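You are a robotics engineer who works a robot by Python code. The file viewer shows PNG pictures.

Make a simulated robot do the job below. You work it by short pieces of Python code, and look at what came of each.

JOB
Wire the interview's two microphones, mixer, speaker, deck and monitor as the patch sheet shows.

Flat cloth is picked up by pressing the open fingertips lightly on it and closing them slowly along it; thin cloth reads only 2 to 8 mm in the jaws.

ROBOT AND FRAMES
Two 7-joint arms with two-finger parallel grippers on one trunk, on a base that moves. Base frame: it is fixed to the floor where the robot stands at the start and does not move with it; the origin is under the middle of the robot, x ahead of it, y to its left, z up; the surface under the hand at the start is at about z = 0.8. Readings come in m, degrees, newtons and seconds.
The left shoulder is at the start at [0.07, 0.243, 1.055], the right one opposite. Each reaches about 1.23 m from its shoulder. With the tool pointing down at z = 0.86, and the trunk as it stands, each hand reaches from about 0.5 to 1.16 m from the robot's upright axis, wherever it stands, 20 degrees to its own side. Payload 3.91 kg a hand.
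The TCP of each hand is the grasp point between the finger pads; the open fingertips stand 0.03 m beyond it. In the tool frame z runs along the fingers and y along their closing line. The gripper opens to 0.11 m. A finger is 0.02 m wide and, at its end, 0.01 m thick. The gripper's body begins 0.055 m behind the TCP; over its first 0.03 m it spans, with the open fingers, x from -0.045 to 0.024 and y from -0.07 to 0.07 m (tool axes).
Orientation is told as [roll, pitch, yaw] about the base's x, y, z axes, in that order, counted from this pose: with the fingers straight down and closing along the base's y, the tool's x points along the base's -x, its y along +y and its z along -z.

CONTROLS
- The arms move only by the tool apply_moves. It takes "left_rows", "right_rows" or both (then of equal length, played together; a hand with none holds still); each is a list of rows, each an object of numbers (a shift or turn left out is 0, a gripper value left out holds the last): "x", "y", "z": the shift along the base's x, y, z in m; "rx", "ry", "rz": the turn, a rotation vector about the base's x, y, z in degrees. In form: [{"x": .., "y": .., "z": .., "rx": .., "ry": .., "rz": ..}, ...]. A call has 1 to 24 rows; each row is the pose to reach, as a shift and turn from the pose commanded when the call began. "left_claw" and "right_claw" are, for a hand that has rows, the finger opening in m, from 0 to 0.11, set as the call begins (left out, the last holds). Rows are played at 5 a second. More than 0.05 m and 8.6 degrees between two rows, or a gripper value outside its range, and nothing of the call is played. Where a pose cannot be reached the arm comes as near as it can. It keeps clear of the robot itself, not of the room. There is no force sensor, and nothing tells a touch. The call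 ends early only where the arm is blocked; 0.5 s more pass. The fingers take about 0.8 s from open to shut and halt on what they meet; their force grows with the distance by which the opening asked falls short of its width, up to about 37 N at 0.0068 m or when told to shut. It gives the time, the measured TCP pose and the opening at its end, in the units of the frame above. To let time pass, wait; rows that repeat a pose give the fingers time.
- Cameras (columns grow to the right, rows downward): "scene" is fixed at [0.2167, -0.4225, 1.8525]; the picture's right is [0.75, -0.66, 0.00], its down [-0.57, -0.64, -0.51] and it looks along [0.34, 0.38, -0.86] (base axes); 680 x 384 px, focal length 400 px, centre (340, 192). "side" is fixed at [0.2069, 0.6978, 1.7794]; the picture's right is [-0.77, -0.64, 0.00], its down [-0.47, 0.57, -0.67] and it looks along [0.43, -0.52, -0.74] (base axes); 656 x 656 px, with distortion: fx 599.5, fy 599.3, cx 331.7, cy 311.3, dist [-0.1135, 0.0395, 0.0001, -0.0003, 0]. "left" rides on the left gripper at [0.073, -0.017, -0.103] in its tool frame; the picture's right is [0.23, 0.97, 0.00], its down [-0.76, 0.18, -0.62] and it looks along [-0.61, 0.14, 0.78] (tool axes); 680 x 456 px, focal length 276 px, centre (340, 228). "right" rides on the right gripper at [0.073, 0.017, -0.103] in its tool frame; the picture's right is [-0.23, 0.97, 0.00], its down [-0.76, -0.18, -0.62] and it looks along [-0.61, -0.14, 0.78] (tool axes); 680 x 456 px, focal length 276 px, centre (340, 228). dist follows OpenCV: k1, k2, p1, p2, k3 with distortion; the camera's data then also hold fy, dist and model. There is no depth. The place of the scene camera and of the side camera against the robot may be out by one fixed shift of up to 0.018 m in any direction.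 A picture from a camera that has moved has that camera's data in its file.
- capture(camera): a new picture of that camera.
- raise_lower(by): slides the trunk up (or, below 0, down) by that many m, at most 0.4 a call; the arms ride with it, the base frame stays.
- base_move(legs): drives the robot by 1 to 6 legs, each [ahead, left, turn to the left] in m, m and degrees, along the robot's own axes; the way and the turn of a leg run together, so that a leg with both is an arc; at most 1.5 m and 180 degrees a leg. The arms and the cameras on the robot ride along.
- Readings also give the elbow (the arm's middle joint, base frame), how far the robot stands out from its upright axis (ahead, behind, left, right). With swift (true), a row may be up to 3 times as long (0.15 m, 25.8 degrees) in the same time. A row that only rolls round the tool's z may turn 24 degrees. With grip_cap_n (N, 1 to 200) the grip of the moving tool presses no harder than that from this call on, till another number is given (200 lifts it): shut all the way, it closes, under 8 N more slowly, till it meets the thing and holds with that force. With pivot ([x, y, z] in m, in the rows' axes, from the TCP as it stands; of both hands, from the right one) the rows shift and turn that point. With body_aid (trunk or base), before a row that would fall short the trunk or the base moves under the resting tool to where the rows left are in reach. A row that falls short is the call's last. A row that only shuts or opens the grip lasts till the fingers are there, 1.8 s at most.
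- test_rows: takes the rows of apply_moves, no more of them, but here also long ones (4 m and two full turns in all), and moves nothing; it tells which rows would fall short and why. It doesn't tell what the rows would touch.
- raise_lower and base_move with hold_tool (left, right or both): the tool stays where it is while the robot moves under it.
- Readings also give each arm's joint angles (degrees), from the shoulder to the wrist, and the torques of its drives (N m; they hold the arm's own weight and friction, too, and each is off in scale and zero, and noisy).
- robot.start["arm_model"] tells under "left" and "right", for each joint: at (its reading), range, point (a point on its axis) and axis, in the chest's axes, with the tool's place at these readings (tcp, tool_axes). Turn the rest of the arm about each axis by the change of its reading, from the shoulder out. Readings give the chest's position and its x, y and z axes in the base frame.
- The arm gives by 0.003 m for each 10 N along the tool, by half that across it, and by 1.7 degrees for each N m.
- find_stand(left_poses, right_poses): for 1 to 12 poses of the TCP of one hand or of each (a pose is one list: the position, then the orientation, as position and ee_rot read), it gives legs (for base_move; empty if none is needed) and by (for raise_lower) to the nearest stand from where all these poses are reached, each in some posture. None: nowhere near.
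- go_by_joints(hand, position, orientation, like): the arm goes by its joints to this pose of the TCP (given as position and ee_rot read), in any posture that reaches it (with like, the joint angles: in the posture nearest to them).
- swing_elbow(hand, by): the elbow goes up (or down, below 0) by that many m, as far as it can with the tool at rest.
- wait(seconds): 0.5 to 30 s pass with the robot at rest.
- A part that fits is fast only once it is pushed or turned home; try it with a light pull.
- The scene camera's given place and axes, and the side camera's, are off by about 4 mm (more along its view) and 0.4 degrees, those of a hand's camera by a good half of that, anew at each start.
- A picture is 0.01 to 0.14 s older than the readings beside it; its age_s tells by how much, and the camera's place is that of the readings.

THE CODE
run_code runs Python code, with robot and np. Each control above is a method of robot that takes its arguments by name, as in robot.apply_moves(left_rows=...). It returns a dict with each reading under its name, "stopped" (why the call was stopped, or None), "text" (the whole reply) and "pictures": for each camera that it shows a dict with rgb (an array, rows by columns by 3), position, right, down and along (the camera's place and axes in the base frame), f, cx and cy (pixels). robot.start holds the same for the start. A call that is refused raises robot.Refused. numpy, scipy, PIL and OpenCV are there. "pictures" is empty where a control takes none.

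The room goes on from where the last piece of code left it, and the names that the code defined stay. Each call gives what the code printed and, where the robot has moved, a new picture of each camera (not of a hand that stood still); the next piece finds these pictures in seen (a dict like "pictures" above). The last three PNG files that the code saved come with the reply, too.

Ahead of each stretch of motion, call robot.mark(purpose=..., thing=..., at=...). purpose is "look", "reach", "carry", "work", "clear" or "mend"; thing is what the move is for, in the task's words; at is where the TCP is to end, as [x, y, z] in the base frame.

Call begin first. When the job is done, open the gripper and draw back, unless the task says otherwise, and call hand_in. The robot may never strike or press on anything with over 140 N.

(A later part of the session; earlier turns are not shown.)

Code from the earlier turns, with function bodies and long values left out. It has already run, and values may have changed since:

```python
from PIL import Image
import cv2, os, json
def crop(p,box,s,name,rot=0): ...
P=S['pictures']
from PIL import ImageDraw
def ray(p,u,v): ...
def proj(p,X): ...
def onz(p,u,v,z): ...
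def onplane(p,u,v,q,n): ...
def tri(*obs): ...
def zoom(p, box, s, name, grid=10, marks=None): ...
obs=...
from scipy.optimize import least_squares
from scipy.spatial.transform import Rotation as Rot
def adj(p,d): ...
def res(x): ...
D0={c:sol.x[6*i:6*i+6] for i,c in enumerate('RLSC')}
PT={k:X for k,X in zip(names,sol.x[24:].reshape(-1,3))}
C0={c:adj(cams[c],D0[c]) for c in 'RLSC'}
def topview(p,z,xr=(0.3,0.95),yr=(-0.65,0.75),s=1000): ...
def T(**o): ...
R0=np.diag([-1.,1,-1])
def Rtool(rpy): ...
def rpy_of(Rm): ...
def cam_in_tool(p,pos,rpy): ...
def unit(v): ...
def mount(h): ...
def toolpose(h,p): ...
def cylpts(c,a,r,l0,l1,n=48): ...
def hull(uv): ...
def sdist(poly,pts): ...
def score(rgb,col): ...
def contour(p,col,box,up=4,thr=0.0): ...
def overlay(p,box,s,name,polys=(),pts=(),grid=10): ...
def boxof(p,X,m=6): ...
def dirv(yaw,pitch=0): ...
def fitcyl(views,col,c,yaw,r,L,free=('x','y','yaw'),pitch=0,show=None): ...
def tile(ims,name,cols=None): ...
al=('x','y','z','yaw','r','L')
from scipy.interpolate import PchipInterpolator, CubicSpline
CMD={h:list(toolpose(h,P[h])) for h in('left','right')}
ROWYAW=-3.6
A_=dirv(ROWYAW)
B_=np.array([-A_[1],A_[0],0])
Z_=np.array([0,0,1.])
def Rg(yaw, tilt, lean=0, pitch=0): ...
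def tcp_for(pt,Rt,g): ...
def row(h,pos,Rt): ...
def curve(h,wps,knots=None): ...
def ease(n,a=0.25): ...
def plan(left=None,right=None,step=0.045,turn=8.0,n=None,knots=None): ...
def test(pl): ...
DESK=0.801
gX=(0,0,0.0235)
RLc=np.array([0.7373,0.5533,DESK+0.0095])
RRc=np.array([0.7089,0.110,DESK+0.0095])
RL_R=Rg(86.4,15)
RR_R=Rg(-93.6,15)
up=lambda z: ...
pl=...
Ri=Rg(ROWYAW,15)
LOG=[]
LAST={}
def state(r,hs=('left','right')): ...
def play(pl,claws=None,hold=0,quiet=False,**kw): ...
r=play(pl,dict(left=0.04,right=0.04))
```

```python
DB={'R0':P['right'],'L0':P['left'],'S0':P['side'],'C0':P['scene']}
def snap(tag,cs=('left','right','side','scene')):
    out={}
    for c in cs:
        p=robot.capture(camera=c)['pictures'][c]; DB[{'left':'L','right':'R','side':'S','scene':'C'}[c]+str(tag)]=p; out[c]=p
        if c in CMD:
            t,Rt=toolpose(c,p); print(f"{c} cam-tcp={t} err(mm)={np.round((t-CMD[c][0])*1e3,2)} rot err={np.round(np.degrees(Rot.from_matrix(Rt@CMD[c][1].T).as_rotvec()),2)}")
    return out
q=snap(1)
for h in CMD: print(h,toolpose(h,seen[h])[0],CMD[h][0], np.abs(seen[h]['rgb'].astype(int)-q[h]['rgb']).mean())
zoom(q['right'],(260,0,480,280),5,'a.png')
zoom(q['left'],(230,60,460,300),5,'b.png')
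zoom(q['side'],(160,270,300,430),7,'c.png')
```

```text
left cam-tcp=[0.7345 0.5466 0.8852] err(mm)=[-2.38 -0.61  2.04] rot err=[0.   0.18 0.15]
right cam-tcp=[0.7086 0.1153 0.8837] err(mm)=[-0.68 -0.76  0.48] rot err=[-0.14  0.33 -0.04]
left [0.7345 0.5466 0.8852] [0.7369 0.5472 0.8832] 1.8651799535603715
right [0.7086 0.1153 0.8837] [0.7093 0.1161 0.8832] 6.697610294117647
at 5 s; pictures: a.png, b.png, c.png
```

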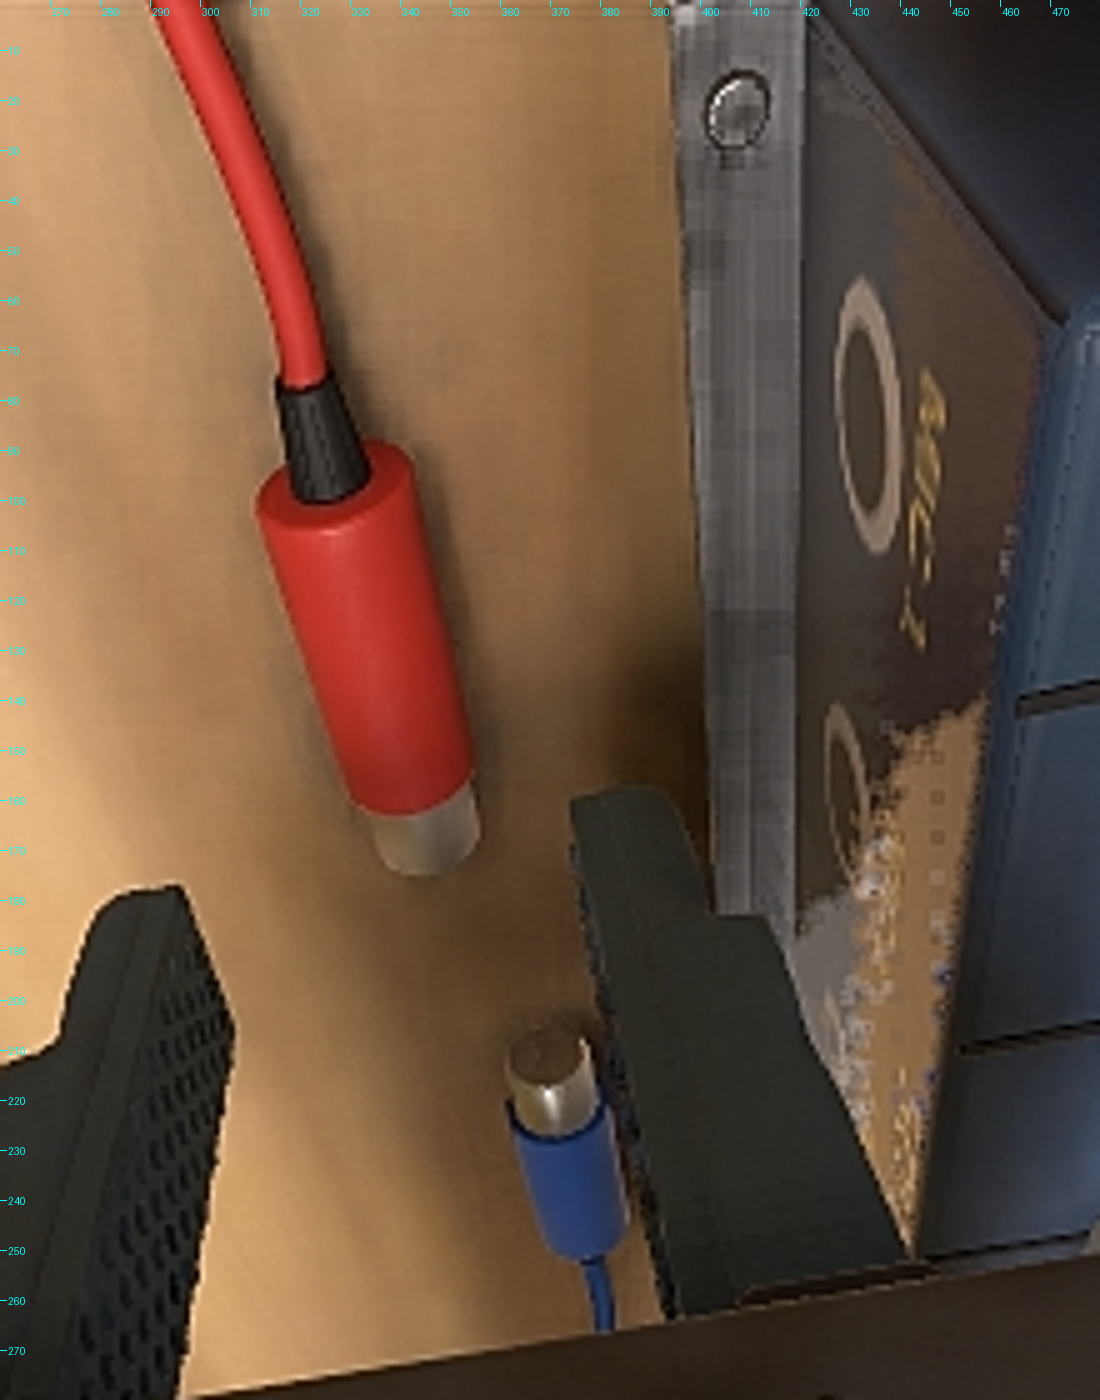

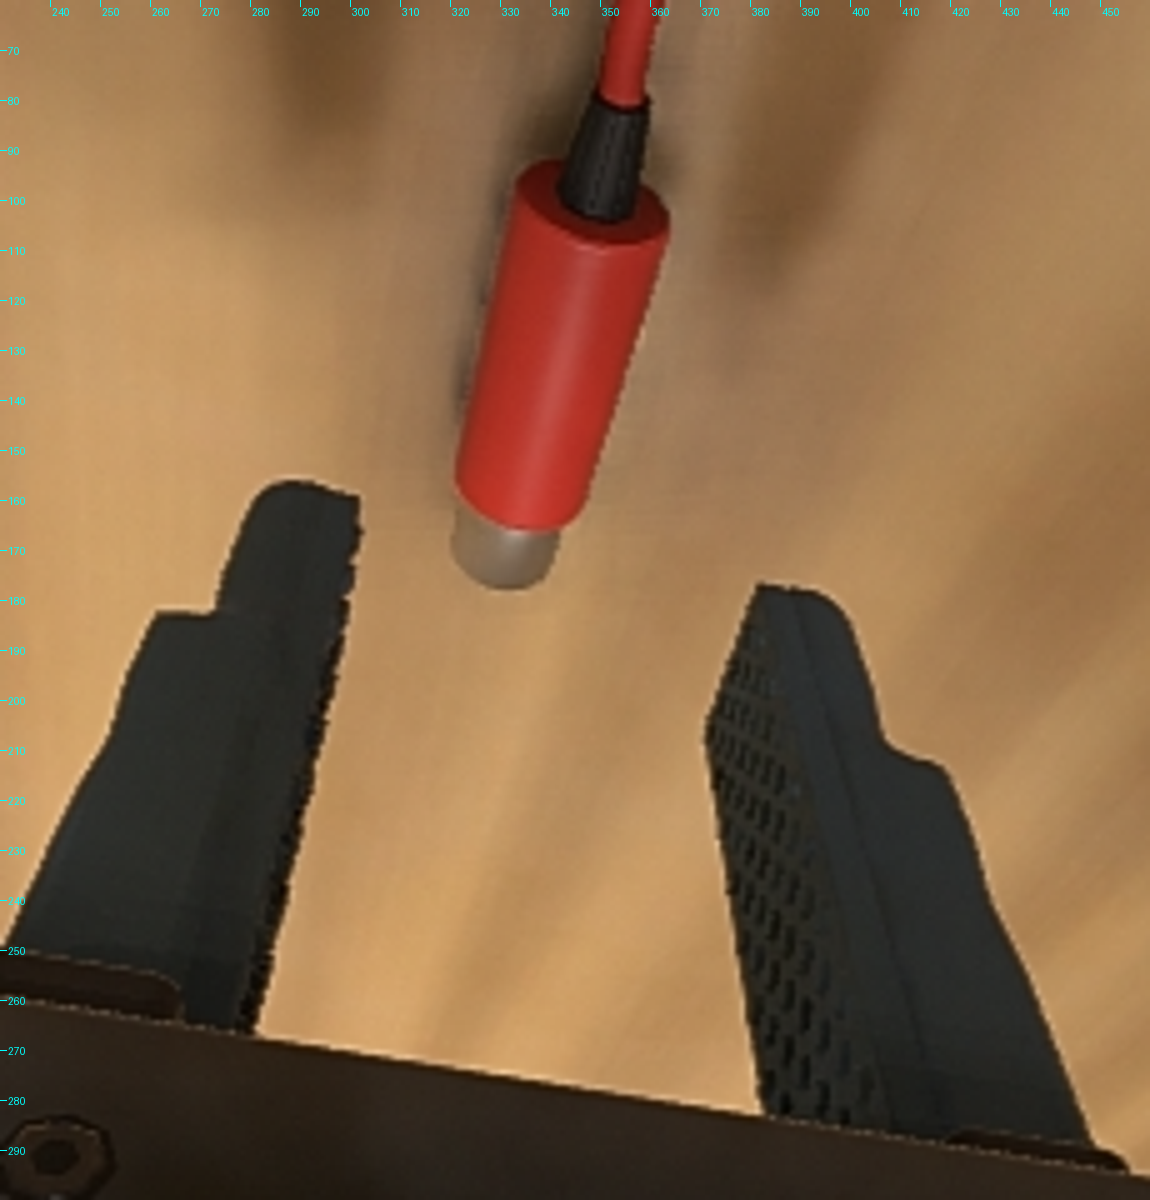

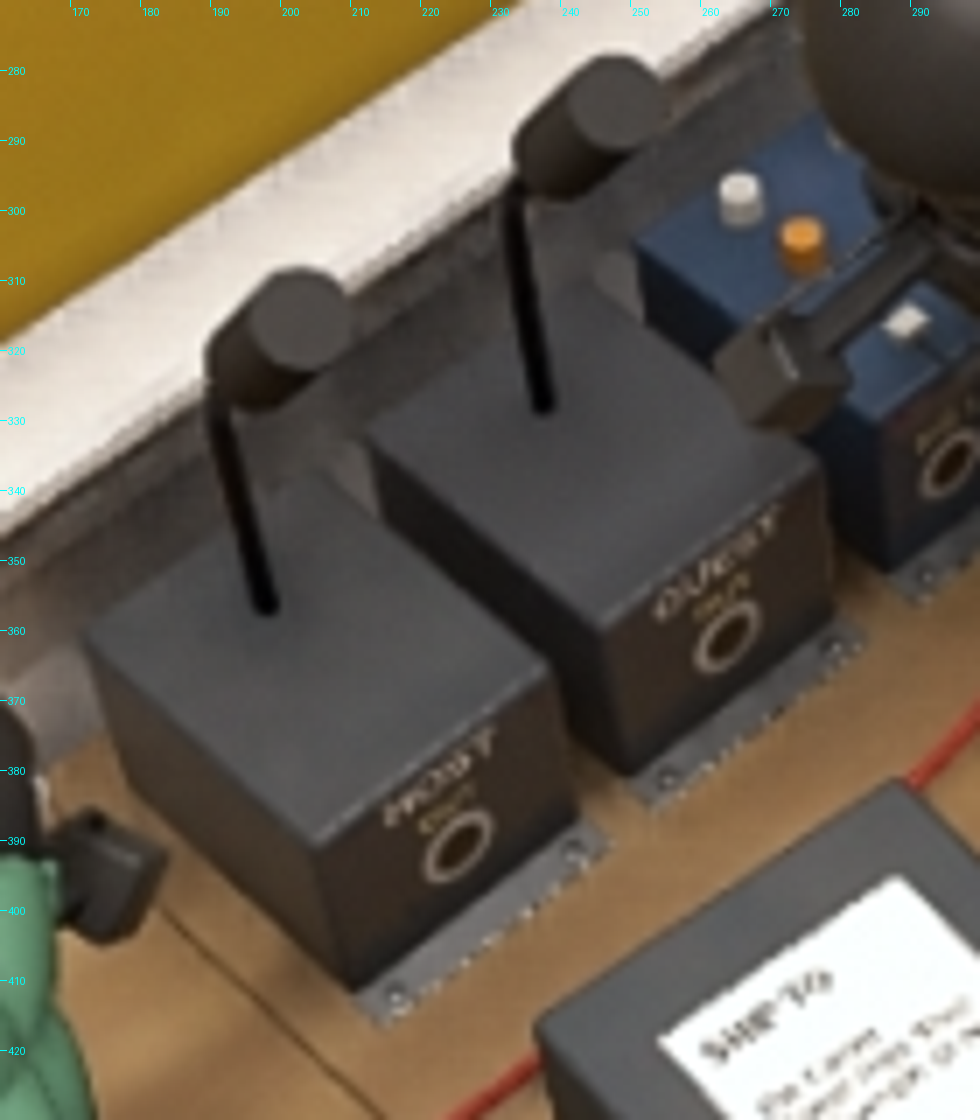

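```python
def patches(items,name,rad=14,s=10,cols=5,gamma=1.0):
    ims=[]
    for it in items:
        p,u,v=it[:3]; u0,v0=int(round(u))-rad,int(round(v))-rad
        q=dict(p); q['rgb']=(255*(p['rgb']/255.)**gamma).astype(np.uint8)
        im=zoom(q,(u0,v0,u0+2*rad,v0+2*rad),s,'tmp.jpg',5,marks=[(u,v)])
        if len(it)>3: ImageDraw.Draw(im).text((30,im.height-14),str(it[3]),fill=(255,255,0))
        ims.append(im)
    tile(ims,name,cols)
def avg(cam,n=6):
    ps=[robot.capture(camera=cam)['pictures'][cam] for i in range(n)]
    p=dict(ps[0]); p['rgb']=np.mean([x['rgb'] for x in ps],0).round().astype(np.uint8); return p
R1,L1=DB['R1'],DB['L1']
GF={'R':dict(b1=(137,330),b2=(213,319),b3=(427,288),b4=(531,272),c1=(128,307),c2=(553,239.5)),
    'L':dict(b1=(129,276),b2=(240,291),b3=(468,324),b4=(546,335),c1=(107,241),c2=(556,310))}
patches([(R1,*uv,k) for k,uv in GF['R'].items()]+[(L1,*uv,k) for k,uv in GF['L'].items()],'a.png',rad=18,s=7,cols=6,gamma=0.55)
FF={'R0':dict(n0=(235.5,190.3),n1=(250.3,217),p0=(444.3,145),p1=(444.3,179)),
    'R1':dict(n0=(296,177),n1=(306.7,205),p0=(374,160)),
    'L0':dict(n0=(230,144),n1=(231,178),p0=(443,190),p1=(429,217)),
    'L1':dict(n0=(301.7,159.3),p0=(381.6,176.7),p1=(371.3,205))}
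patches([(DB[t],*uv,t+k) for t,d in FF.items() for k,uv in d.items()],'b.png',rad=10,s=13,cols=5,gamma=0.7)
```

```text
at 5 s; pictures: a.png, b.png
```

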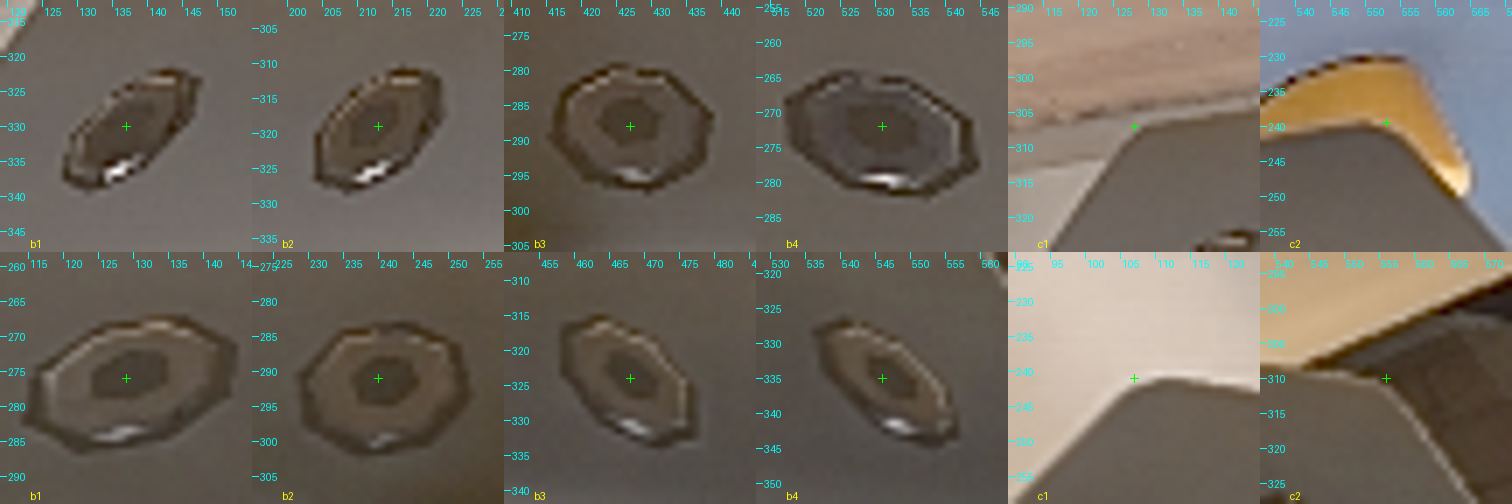

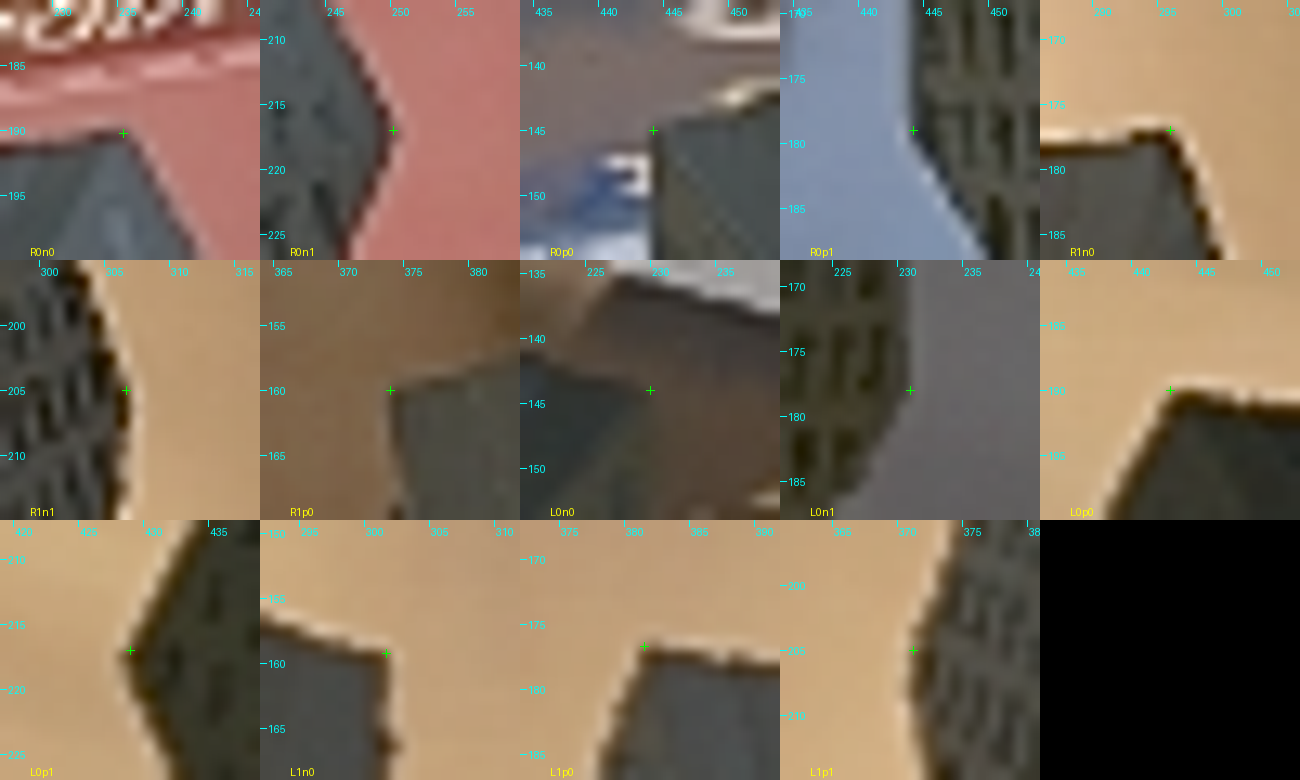

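```python
GF={'R':dict(b1=(137.7,330.0),b2=(213.1,319.0),b3=(426.8,287.7),b4=(530.8,272.0),c1=(128.2,307),c2=(552.5,239.0)),
    'L':dict(b1=(129.4,275.9),b2=(240.9,291.4),b3=(468.1,324.2),b4=(546.1,335.0),c1=(107.5,240.3),c2=(556,309.8))}
FF={'R0':dict(n0=(235.8,189.9),n1=(250.4,217),p0=(444.3,144.6),p1=(444.1,179.3)),
    'R1':dict(n0=(296.3,176.9),n1=(307.2,205.3),p0=(373.9,159.9)),
    'L0':dict(n0=(230,144),n1=(231,178.5),p0=(443,190),p1=(428.4,217.3)),
    'L1':dict(n0=(302.0,159.2),p0=(381.6,176.7),p1=(371.0,205.5))}
FW={'R0':0.11,'L0':0.11,'R1':0.04,'L1':0.04}
OBS={}
for k,o in obs.items():
    for c,uv in o.items(): OBS[(c+'0',k)]=(uv[0],uv[1],0.35)
OBS[('R1','screw2')]=(407.5,22,0.6)
OBS[('S1','screwH1')]=(242.2,391.8,0.35); OBS[('S1','screwH2')]=(216.6,412.5,0.35)
MNT={c:np.zeros(6) for c in 'RLSC'}; MNT['S']=D0['S'].copy(); MNT['C']=D0['C'].copy(); PN={}
HN={'R':'right','L':'left'}
def toolcam(c,d=None):
    d=MNT[c] if d is None else d
    pos,M=mount(HN[c]); M=Rot.from_rotvec(d[3:]).as_matrix()@M
    return dict(position=pos+d[:3],right=M[:,0],down=M[:,1],along=M[:,2],f=276.4,cx=340.,cy=228.)
TP={}
def tp(tag,pn=None):
    if tag not in TP: TP[tag]=toolpose(HN[tag[0]],DB[tag])
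    t,Rt=TP[tag]; pn=PN.get(tag,np.zeros(6)) if pn is None else pn
    return t+pn[:3],Rot.from_rotvec(pn[3:]).as_matrix()@Rt
def cam(tag,d=None,pn=None):
    c=tag[0]; d=MNT[c] if d is None else d
    if c in 'SC': return adj(DB[tag],d)
    t,Rt=tp(tag,pn); q=toolcam(c,d); o=dict(DB[tag]); o['position']=t+Rt@q['position']
    for a in('right','down','along'): o[a]=Rt@q[a]
    return o
GG=np.array([0.025,0.024,0.045,-0.066,0.024,0.055,-0.056,0.01,-0.009,0.028,0.0])
def gpt(k,g,w=None):
    if k[0]=='b': return np.array([g[0],{'1':-g[2],'2':-g[1],'3':g[1],'4':g[2]}[k[1]],g[3]])
    if k[0]=='c': return np.array([g[4],g[5]*(-1 if k[1]=='1' else 1),g[6]])
    return np.array([g[7] if k[1]=='0' else g[8],(w/2+g[10])*(-1 if k[0]=='n' else 1),g[9]])
SOCK=['host','guest','mic1','mic2','line','aux','main','phones','speaker','audio','vin','vout','monitor']
def BA(sp=0.0007,sr=0.0015,verbose=True):
    global GG,ROWYAW,A_,B_
    tags=sorted({t for t,k in OBS if t[0] in 'RL'}); nm=sorted({k for t,k in OBS}); alltags=sorted({t for t,k in OBS})
    by={t:[(nm.index(k),v) for (tt,k),v in OBS.items() if tt==t] for t in alltags}
    by={t:(np.array([i for i,v in l]),np.array([v for i,v in l])) for t,l in by.items()}
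    isc=[i for i,k in enumerate(nm) if k.startswith('screw')]; iso=[i for i,k in enumerate(nm) if k in SOCK]
    x0=np.r_[np.concatenate([MNT[c] for c in 'RLSC']),GG,np.concatenate([PN.get(t,np.zeros(6)) for t in tags]),np.concatenate([PT[k] for k in nm]),ROWYAW/57.3]
    o1=24+len(GG); o2=o1+6*len(tags)
    def f(x,split=False):
        M={c:x[6*i:6*i+6] for i,c in enumerate('RLSC')}; g=x[24:o1]; pn={t:x[o1+6*i:o1+6*i+6] for i,t in enumerate(tags)}; X=x[o2:-1].reshape(-1,3)
        r=[];det={}
        for c in 'RL': r+=[M[c][:3]/0.002,M[c][3:]/0.004]
        for c in 'SC': r+=[M[c][:3]/0.01,M[c][3:]/0.006]
        for t in tags: r+=[pn[t][:3]/sp,pn[t][3:]/sr]
        r.append(np.array([(g[4]-0.024)/0.001,(g[9]-0.03)/0.002,(g[7]+g[8])/0.001,g[10]/0.001]))
        for c in 'RL':
            q=toolcam(c,M[c]); e=np.array([(proj(q,gpt(k,g))-uv)/(0.3 if k[0]=='b' else 0.7) for k,uv in GF[c].items()]); r.append(e.ravel()); det['G'+c]=e
            for t in FF:
                if t[0]==c: e=np.array([(proj(q,gpt(k,g,FW[t]))-uv)/0.4 for k,uv in FF[t].items()]); r.append(e.ravel()); det['F'+t]=e
        for t,(ii,v) in by.items():
            e=(proj(cam(t,M[t[0]],pn.get(t)),X[ii])-v[:,:2])/v[:,2:]; r.append(e.ravel()); det[t]=e
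        a=np.array([np.cos(x[-1]),np.sin(x[-1]),0])
        r+=[(X[isc,2]-X[isc,2].mean())/0.0002,(X[isc]@a-(X[isc]@a).mean())/0.0003,(X[iso]@a-(X[iso]@a).mean())/0.0003,(X[iso,2]-X[iso,2].mean())/0.0005]
        return det if split else np.concatenate(r)
    s=least_squares(f,x0,x_scale=1e-3,loss='soft_l1',f_scale=2,max_nfev=30); x=s.x
    for i,c in enumerate('RLSC'): MNT[c]=x[6*i:6*i+6]
    GG=x[24:o1]
    for i,t in enumerate(tags): PN[t]=x[o1+6*i:o1+6*i+6]
    for k,X in zip(nm,x[o2:-1].reshape(-1,3)): PT[k]=X
    ROWYAW=float(np.degrees(x[-1])); A_=dirv(ROWYAW); B_=np.array([-A_[1],A_[0],0])
    if verbose:
        sd=np.sqrt(np.diag(np.linalg.inv(s.jac.T@s.jac)))
        for i,c in enumerate('RLSC'): print(c,np.round(MNT[c]*1e3,2),'sd',np.round(sd[6*i:6*i+6]*1e3,2))
        print('grip',GG*1e3,'yaw',ROWYAW)
        for t in tags[-30:]: print(t,np.round(PN[t]*1e3,2))
        print({t:round(float(np.sqrt((e**2).mean())),2) for t,e in f(x,True).items()})
        for k in SOCK+['screw2']: print(k,PT[k],round(PT[k]@A_,4),round(PT[k]@B_,4))
BA()
def rectify(p,c,e1,e2,hw,hh,res=0.0001):
    a=np.arange(-hw,hw+res/2,res); b=np.arange(-hh,hh+res/2,res)
    Q=np.array(c)+a[None,:,None]*e1+b[:,None,None]*e2
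    uv=proj(p,Q).astype(np.float32)-0.5
    return cv2.remap(p['rgb'],uv[...,0],uv[...,1],cv2.INTER_CUBIC)
ims=[]
for t,k in[('R0','mic1'),('R1','mic1'),('L0','mic1'),('S1','mic1'),('L0','host'),('S1','host'),('R0','main'),('R0','speaker'),('R0','vout'),('S0','vout')]:
    im=Image.fromarray(rectify(cam(t),PT[k],-B_,-Z_,0.015,0.015)); d=ImageDraw.Draw(im); d.line([145,150,155,150],fill=(0,255,0)); d.line([150,145,150,155],fill=(0,255,0)); d.text((3,3),t+k); ims.append(im)
tile(ims,'a.png',5)
```

```text
R [ 0.38  0.81 -0.46 -1.17 -1.87  2.09] sd [0.55 0.22 1.19 1.04 2.28 1.21]
L [-1.43  1.07  2.    0.04  2.59 -0.92] sd [0.54 0.2  1.19 0.98 2.22 1.17]
S [-7.74 -4.46  0.88  2.5  -1.29  2.43] sd [5.33 3.25 4.94 2.91 4.85 2.08]
C [-3.89 -7.97 -1.01 -3.41 -0.58  2.19] sd [5.53 4.8  5.27 4.09 4.91 2.61]
grip [ 23.364   25.252   46.0355 -65.1818  22.9897  55.0161 -56.6612   9.6975  -9.3415  28.9139   0.9258] yaw -3.719308294678996
L0 [-0.09  0.06  0.17 -0.64  0.05 -0.76]
R0 [ 0.17  0.13 -0.21 -0.84  0.3   0.06]
R1 [-0.03 -0.13  0.04 -0.04  0.   -0.03]
{'GR': 0.47, 'FR0': 0.96, 'FR1': 0.48, 'GL': 0.95, 'FL0': 0.57, 'FL1': 0.63, 'C0': 1.4, 'L0': 0.38, 'R0': 0.45, 'R1': 0.05, 'S0': 0.52, 'S1': 0.33}
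host [0.7772 0.3211 0.8323] 0.7548 0.3708
guest [0.7709 0.2211 0.8323] 0.7549 0.2707
mic1 [0.765  0.1329 0.8325] 0.7548 0.1823
mic2 [0.7619 0.0851 0.8324] 0.7548 0.1343
line [0.7588 0.0381 0.8322] 0.7547 0.0873
aux [ 0.7559 -0.0049  0.8325] 0.7546 0.0442
main [ 0.7533 -0.048   0.8322] 0.7548 0.0009
phones [ 0.7506 -0.0906  0.8321] 0.7549 -0.0418
speaker [ 0.7447 -0.1788  0.8321] 0.7547 -0.1301
audio [ 0.7388 -0.2692  0.8322] 0.7547 -0.2207
vin [ 0.7353 -0.3236  0.8322] 0.7547 -0.2752
vout [ 0.7318 -0.3787  0.8323] 0.7548 -0.3305
monitor [ 0.7243 -0.4944  0.8323] 0.7548 -0.4464
screw2 [0.7601 0.1519 0.8018] 0.7486 0.2009
at 5 s; pictures: a.png
```

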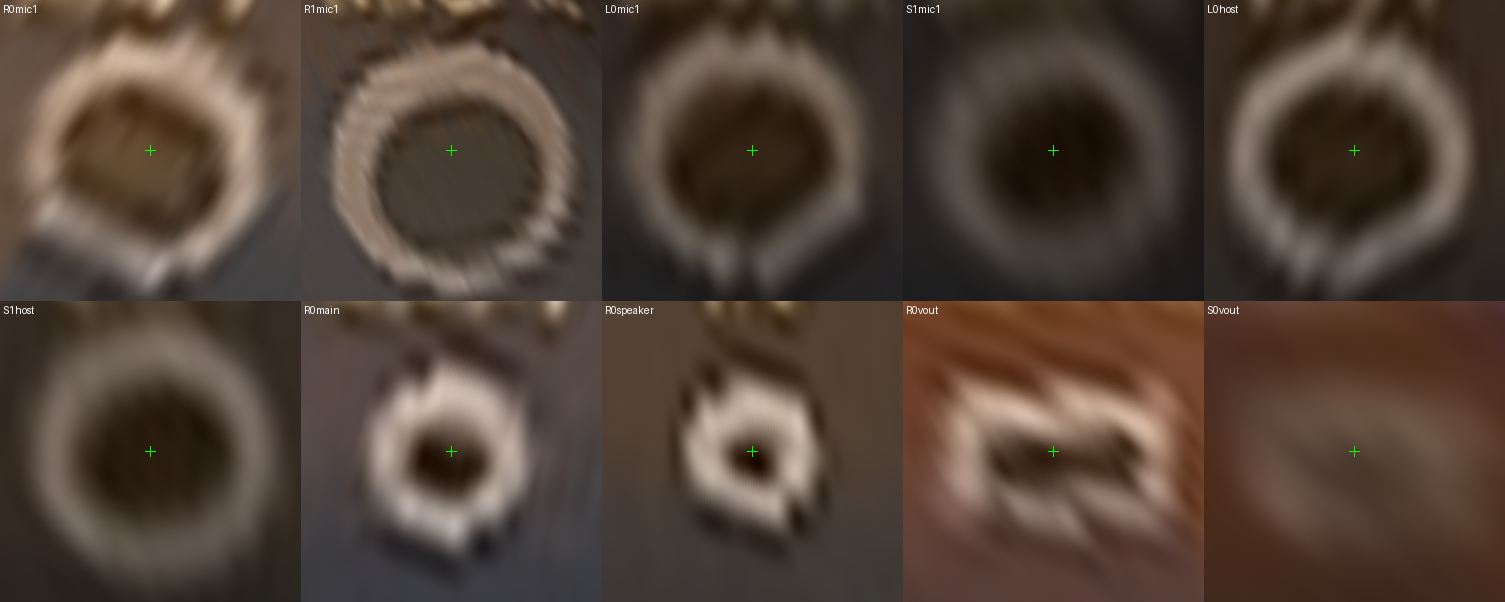

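```python
print('RR',fitcyl([cam('R0'),cam('L0'),cam('R1')],'red',(0.7089,0.11,0.81),-93.7,0.0095,0.040,al+('pitch',),show='a.png'))
print('RL',fitcyl([cam('L0'),cam('L1')],'red',(0.7373,0.5533,0.81),86.3,0.0095,0.040,al+('pitch',),show='b.png'))
print('BL',fitcyl([cam('R0'),cam('L0'),cam('R1')],'blue',(0.71,-0.014,0.81),86,0.0095,0.04,al))
print('RR',fitcyl([cam('R1')],'red',(0.7089,0.11,0.8095),-93.7,0.0095,0.040,('x','y','yaw','r','L')))
print('RL',fitcyl([cam('L1')],'red',(0.7373,0.5533,0.8095),86.3,0.0095,0.040,('x','y','yaw','r','L')))
for nm_,t,uv in[('host head','S1',(202.8,315.3)),('guest head','S1',(248.3,284.8))]:
    k=nm_.split()[0]; print(nm_,onplane(cam(t),*uv,PT[k],B_))
```

```text
RR ({'x': 0.7094, 'y': 0.1117, 'z': 0.8102, 'yaw': -93.6731, 'pitch': -0.1721, 'r': 0.0095, 'L': 0.041}, 0.15)
RL ({'x': 0.7364, 'y': 0.5524, 'z': 0.8125, 'yaw': 86.4426, 'pitch': 0.3663, 'r': 0.0092, 'L': 0.0406}, 0.14)
BL ({'x': 0.7114, 'y': -0.0122, 'z': 0.811, 'yaw': 86.5743, 'pitch': 0.0, 'r': 0.0091, 'L': 0.041}, 0.25)
RR ({'x': 0.7093, 'y': 0.1113, 'z': 0.8095, 'yaw': -93.67, 'pitch': 0.0, 'r': 0.0096, 'L': 0.0412}, 0.12)
RL ({'x': 0.7362, 'y': 0.5544, 'z': 0.8095, 'yaw': 86.4785, 'pitch': 0.0, 'r': 0.0094, 'L': 0.0415}, 0.11)
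host head [0.7929 0.3201 1.038 ]
guest head [0.7853 0.2202 1.0376]
at 5 s; pictures: a.png, b.png
```

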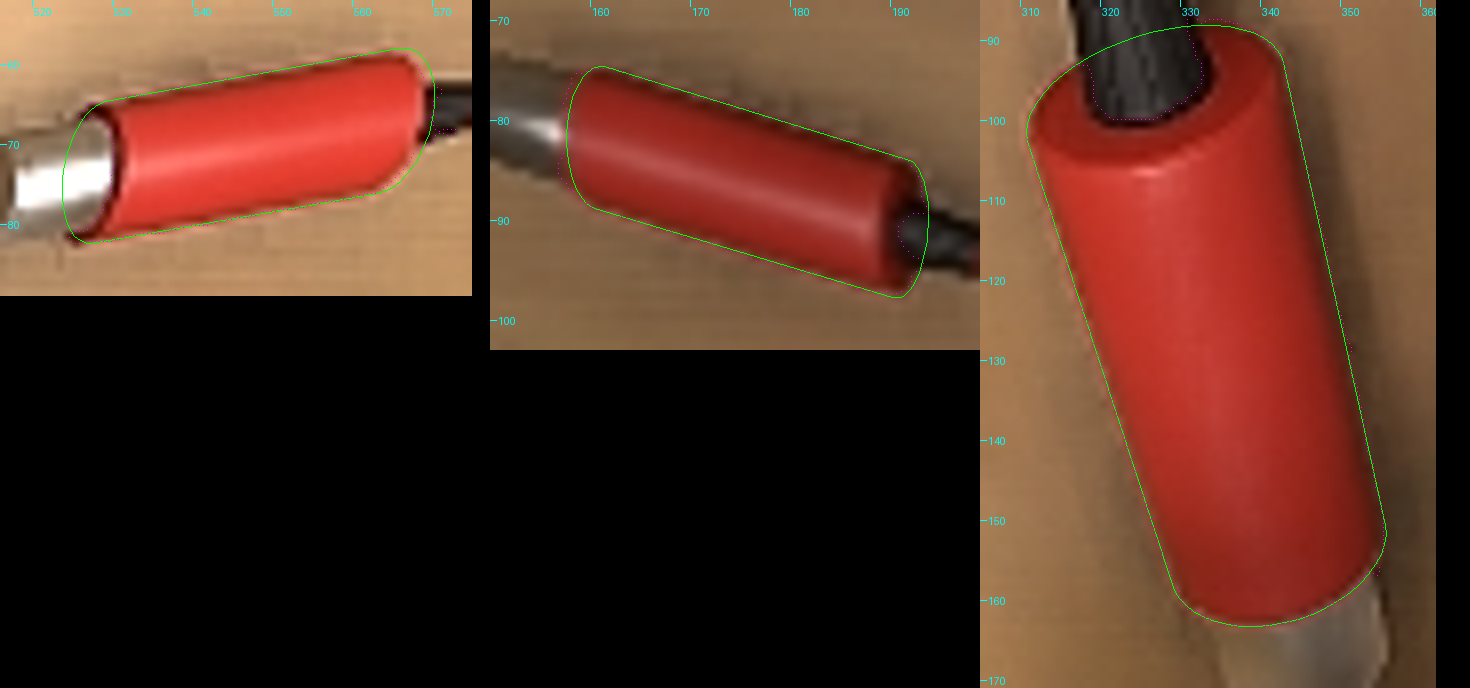

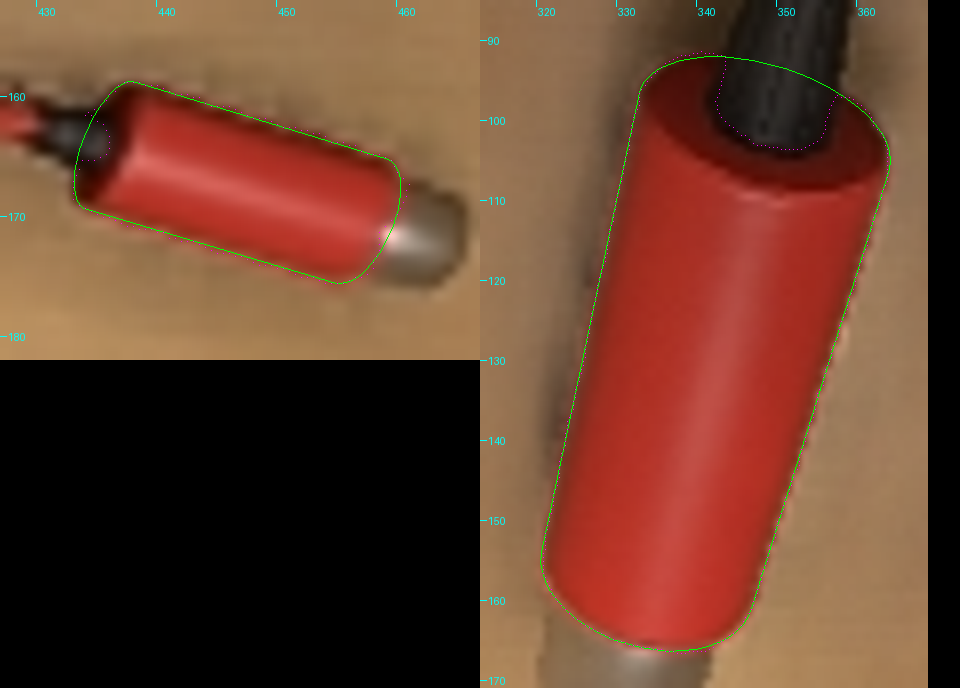

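```python
DESK=0.800
def offs(h,tag): 
    t,Rt=tp(tag); return t-CMD[h][0]
OFF={'left':offs('left','L1'),'right':offs('right','R1')}
RLc=np.array([0.7362,0.554,0.8097]); RRc=np.array([0.7093,0.1113,0.8095])
tl=tcp_for(RLc,RL_R,gX)-OFF['left']; tr=tcp_for(RRc,RR_R,gX)-OFF['right']
print(tl-CMD['left'][0],tr-CMD['right'][0])
r=play(plan(left=[(tl,RL_R)],right=[(tr,RR_R)],step=0.02))
q=snap(2,('left','right'))
print('RR',fitcyl([cam('R2')],'red',RRc,-93.7,0.0095,0.041,('x','y','z','yaw'),show='a.png'))
print('RL',fitcyl([cam('L2')],'red',RLc,86.3,0.0095,0.041,('x','y','z','yaw'),show='b.png'))
```

```text
[ 0.0013  0.0013 -0.0528] [ 0.0011  0.0022 -0.0515]
t 6.0 chest [0.0113, 0.0036, 1.0551] pics []
left: w=0.0401 elbow=[0.2861, 0.7405, 1.0587] j=[92.4, 70.2, -96.2, 103.8, 76.5, -93.4, 120.2] tq=[35.66, -0.96, 21.24, 2.79, -0.55, -0.25, -0.62]
right: w=0.0397 elbow=[0.6015, -0.3173, 1.1241] j=[97.9, 11.9, -102.7, 96.0, -84.7, 92.9, -3.5] tq=[66.35, -0.55, 9.82, -2.69, -0.48, 0.63, 0.49]
left cam-tcp=[0.7354 0.5479 0.8334] err(mm)=[-2.78 -0.66  3.04] rot err=[0.04 0.15 0.12]
right cam-tcp=[0.7101 0.1186 0.8316] err(mm)=[-0.28  0.37 -0.09] rot err=[ 0.06 -0.01 -0.14]
RR ({'x': 0.7105, 'y': 0.1144, 'z': 0.8114, 'yaw': -92.9336, 'pitch': 0.0, 'r': 0.0095, 'L': 0.041}, 0.73)
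RL ({'x': 0.7359, 'y': 0.5527, 'z': 0.8113, 'yaw': 86.4731, 'pitch': 0.0, 'r': 0.0095, 'L': 0.041}, 0.29)
at 6 s; pictures: scene, right, left, side, a.png, b.png
```

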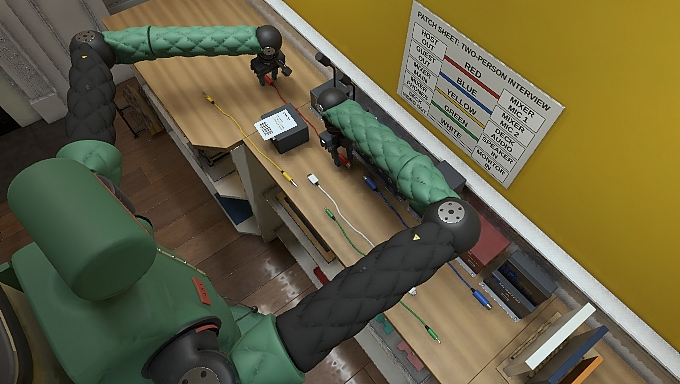

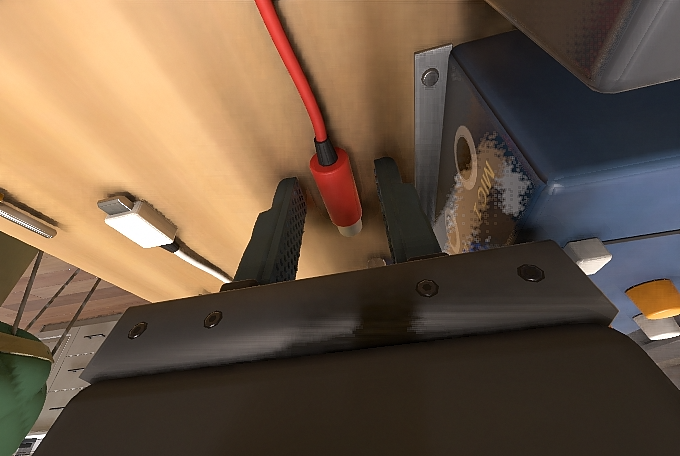

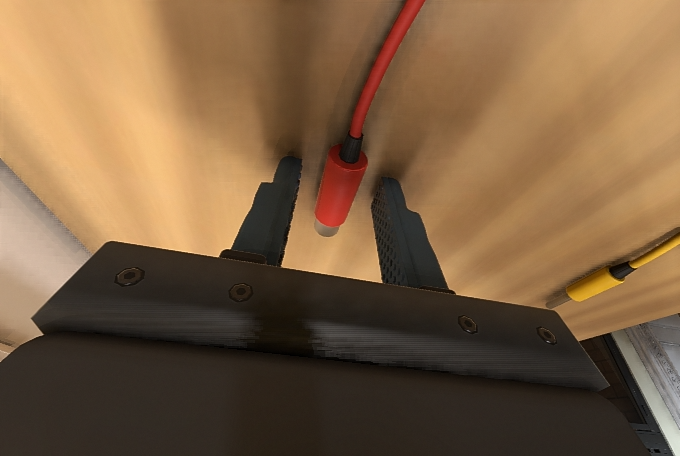

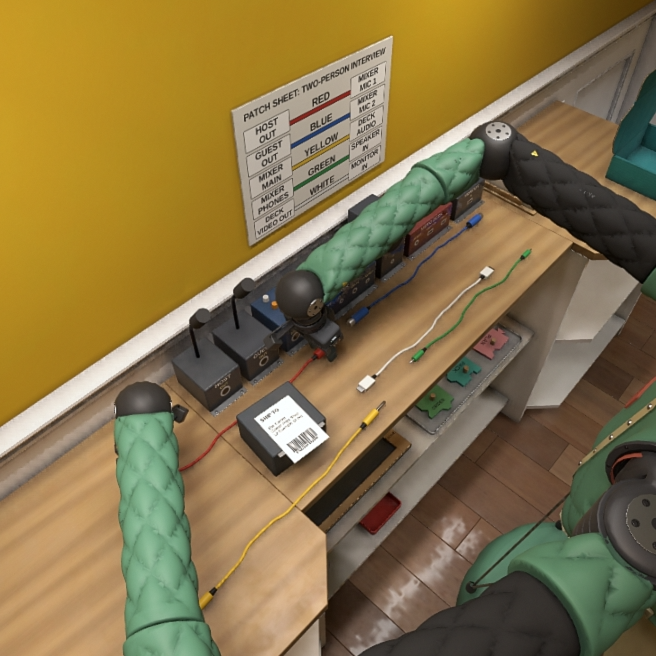

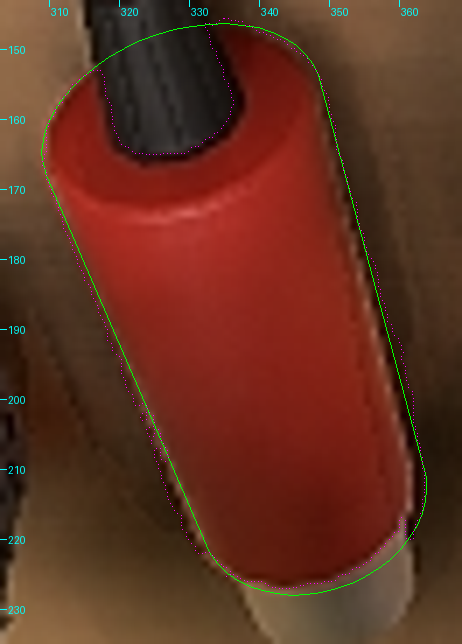

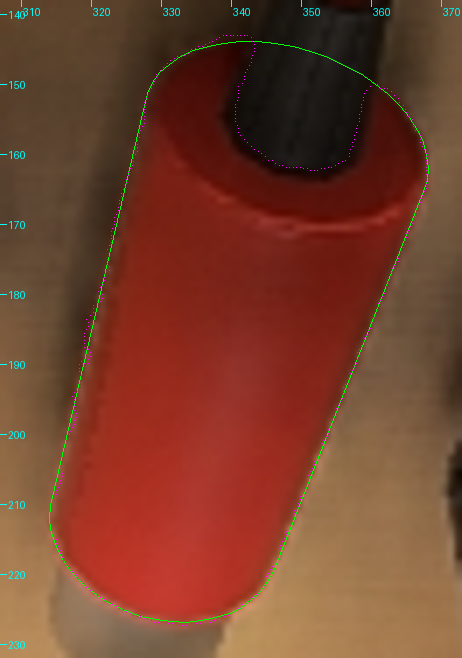

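```python
def grip(claws,n=1,**kw):
    return play({h:[tuple(CMD[h])]*n for h in claws},claws,**kw)
r=grip(dict(left=0.0,right=0.0))
q=snap(3,('left','right'))
def edges(p,poly_fn):pass
zoom(q['right'],(280,110,400,260),7,'a.png'); zoom(q['left'],(280,110,400,260),7,'b.png')
```

```text
t 6.8 chest [0.011, 0.0036, 1.0551] pics []
left: w=0.0174 elbow=[0.2861, 0.7405, 1.0587] j=[92.4, 70.2, -96.2, 103.8, 76.6, -93.4, 120.3] tq=[34.22, -2.36, 21.02, 2.06, -0.54, -0.49, -0.48]
right: w=0.0177 elbow=[0.6015, -0.3173, 1.1241] j=[97.9, 11.9, -102.7, 96.0, -84.7, 93.0, -3.6] tq=[63.25, -0.16, 11.62, -1.22, -0.24, 0.7, 0.43]
left cam-tcp=[0.7351 0.5474 0.8333] err(mm)=[-3.13 -1.15  2.94] rot err=[-0.02  0.19  0.11]
right cam-tcp=[0.7101 0.1184 0.8317] err(mm)=[-0.33  0.11 -0.  ] rot err=[ 0.02  0.03 -0.14]
at 7 s; pictures: scene, right, left, side, a.png, b.png
```

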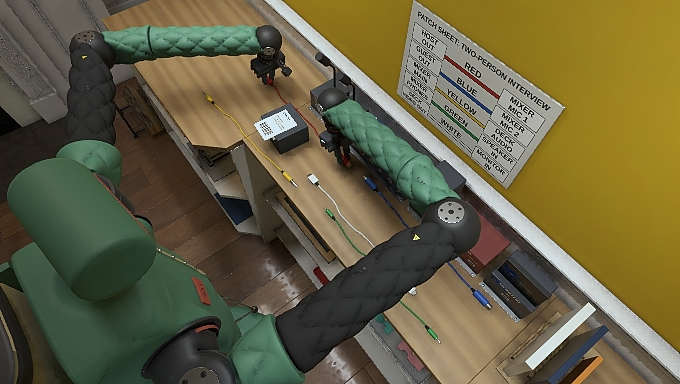

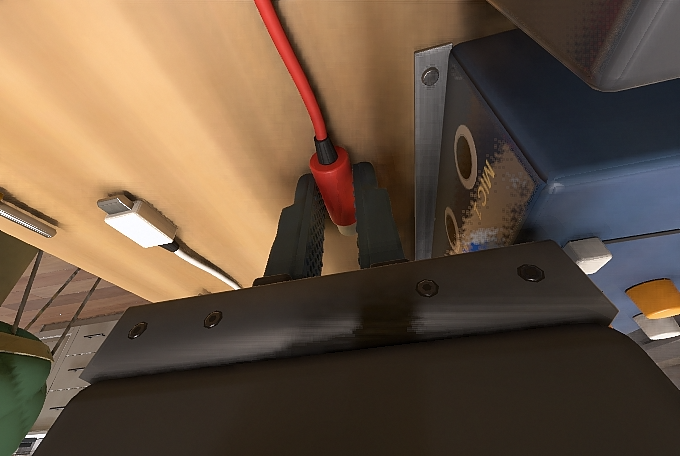

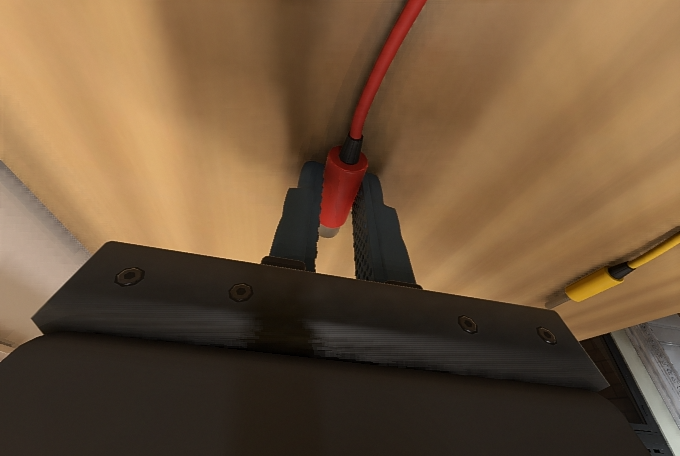

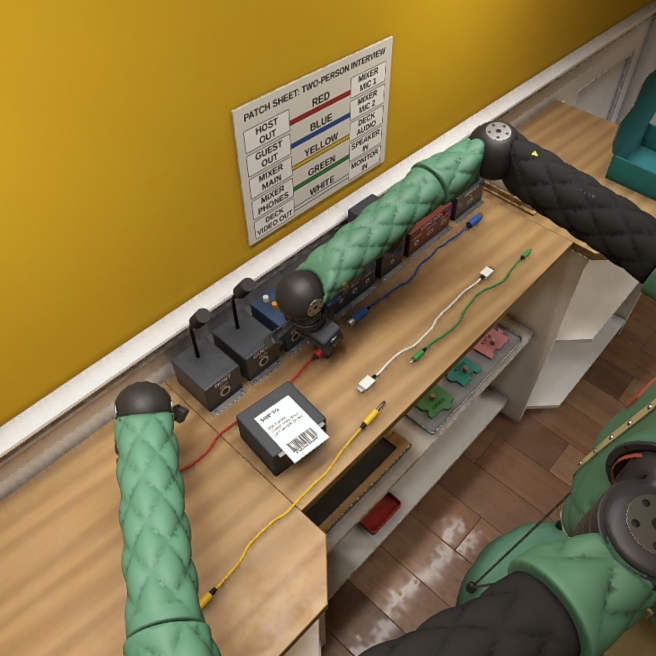

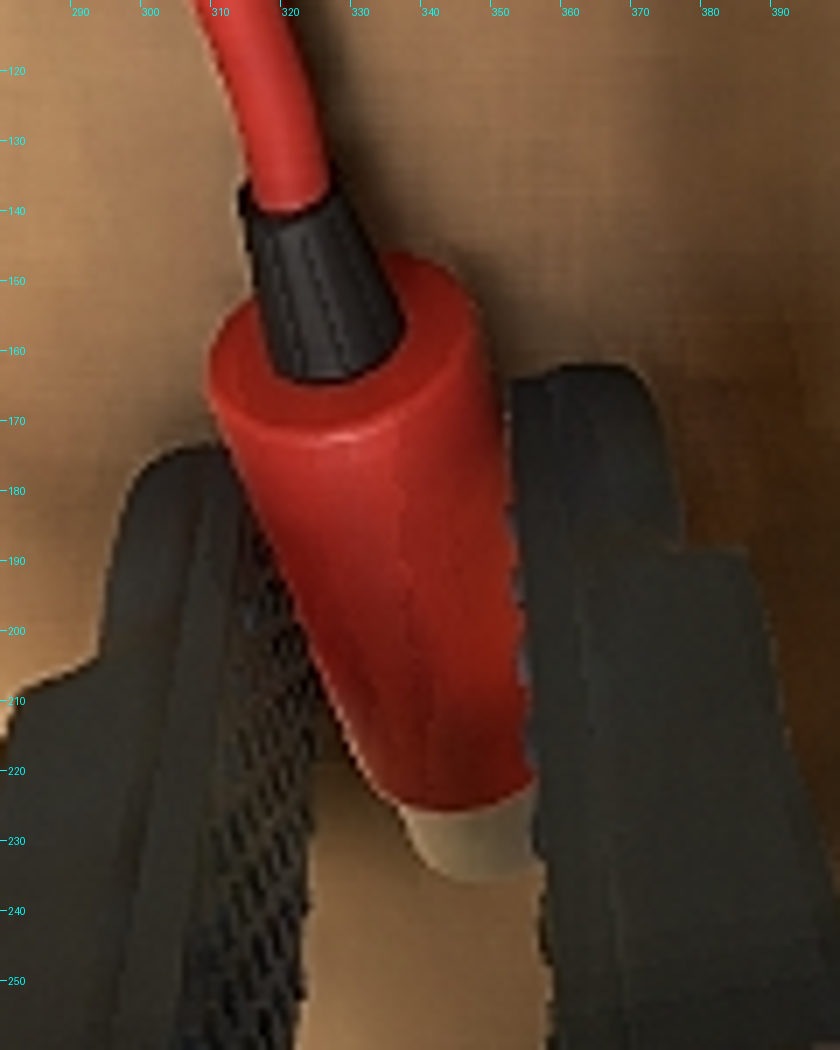

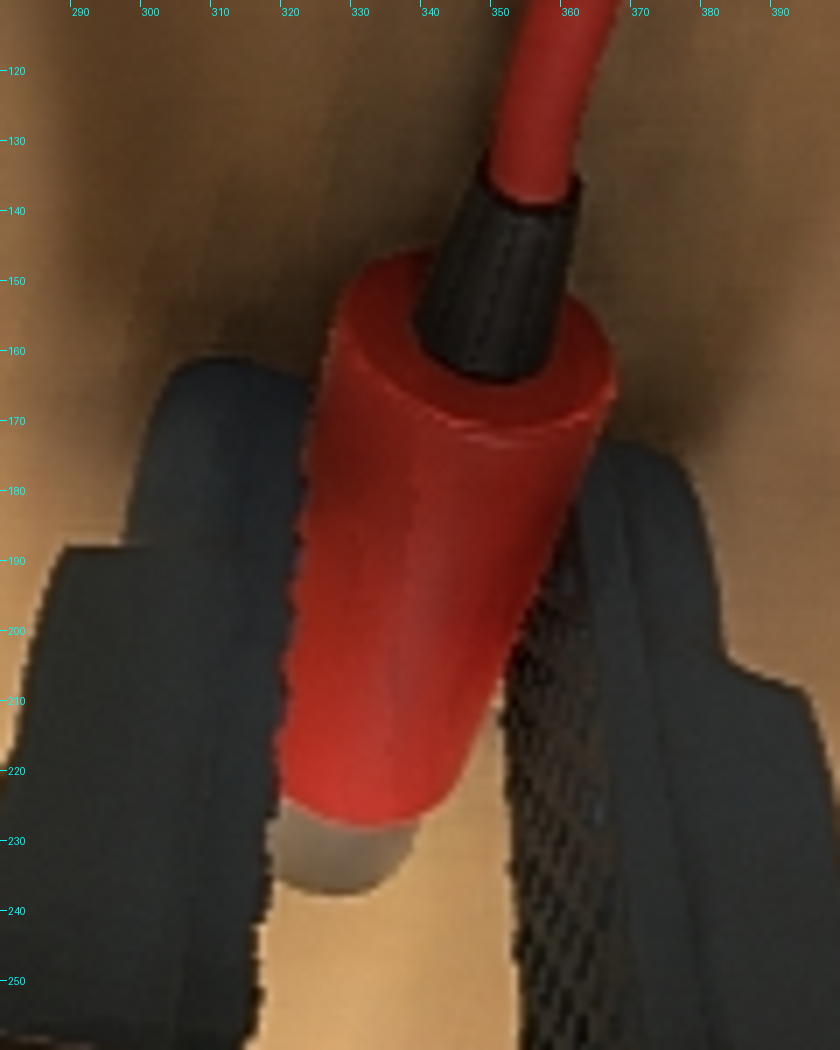

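```python
def inhand(tag,c,yaw,pitch=0):
    t,Rt=tp(tag); return Rt.T@(np.array(c)-t),Rt.T@dirv(yaw,pitch)
# plug centre and axis in the tool frame
G={'left':inhand('L3',(0.7358,0.5537,0.8097),86.45),'right':inhand('R3',(0.7098,0.1125,0.8095),-93.7)}
print(G)
for h in G:
    g,a=G[h]; g[1]=0; a[1]=0; G[h]=(g,unit(a))
OFF={'left':offs('left','L3'),'right':offs('right','R3')}
def pose(h,c,yaw,pitch=0,lean=0):
    g,a=G[h]; tilt=np.degrees(np.arctan2(a[2],-a[0])); Rt=Rg(yaw,tilt,lean,pitch)
    return tcp_for(c,Rt,g)-OFF[h],Rt
XL=0.0355
pre=PT['mic1']-A_*(XL+0.012)
pl=plan(left=[pose('left',(0.737,0.515,0.84),80),pose('left',(0.738,0.39,0.84),42)],
        right=[pose('right',(0.705,0.118,0.836),-78),pose('right',pre,ROWYAW)],knots=[0,0.3,1],turn=7.5)
print(len(pl['left']),test(pl))
robot.mark(purpose='carry',thing='red cable to host out and mixer mic 1',at=pose('left',PT['host']-A_*(XL+0.005),ROWYAW)[0].tolist())
r=play(pl); q=snap(4)
zoom(q['right'],(280,110,400,290),6,'a.png'); zoom(q['scene'],(250,40,400,200),6,'b.png')
```

```text
{'left': (array([-0.    , -0.0004,  0.0244]), array([-0.9661, -0.0011,  0.2582])), 'right': (array([0.0001, 0.0001, 0.0229]), array([-0.966 ,  0.0006,  0.2585]))}
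21 every row is in reach
t 11.3 chest [0.0099, 0.0025, 1.0558] pics []
left: w=0.0174 elbow=[0.3409, 0.7115, 1.0749] j=[94.2, 63.8, -95.2, 114.5, 75.6, -88.7, 93.0] tq=[37.23, -3.18, 19.0, 2.6, -0.16, -0.12, -0.68]
right: w=0.0177 elbow=[0.5936, -0.3492, 1.1365] j=[99.9, 15.4, -101.8, 104.9, -98.8, 79.8, -85.3] tq=[63.26, -0.24, 9.77, -2.97, -0.57, 0.61, 0.22]
left cam-tcp=[0.7336 0.3868 0.8626] err(mm)=[-2.82 -0.07  1.94] rot err=[ 0.11  0.18 -0.04]
right cam-tcp=[0.7098 0.1356 0.8544] err(mm)=[-2.28 -0.69 -0.35] rot err=[-0.37 -0.09 -0.31]
at 12 s; pictures: scene, right, left, side, a.png, b.png
```

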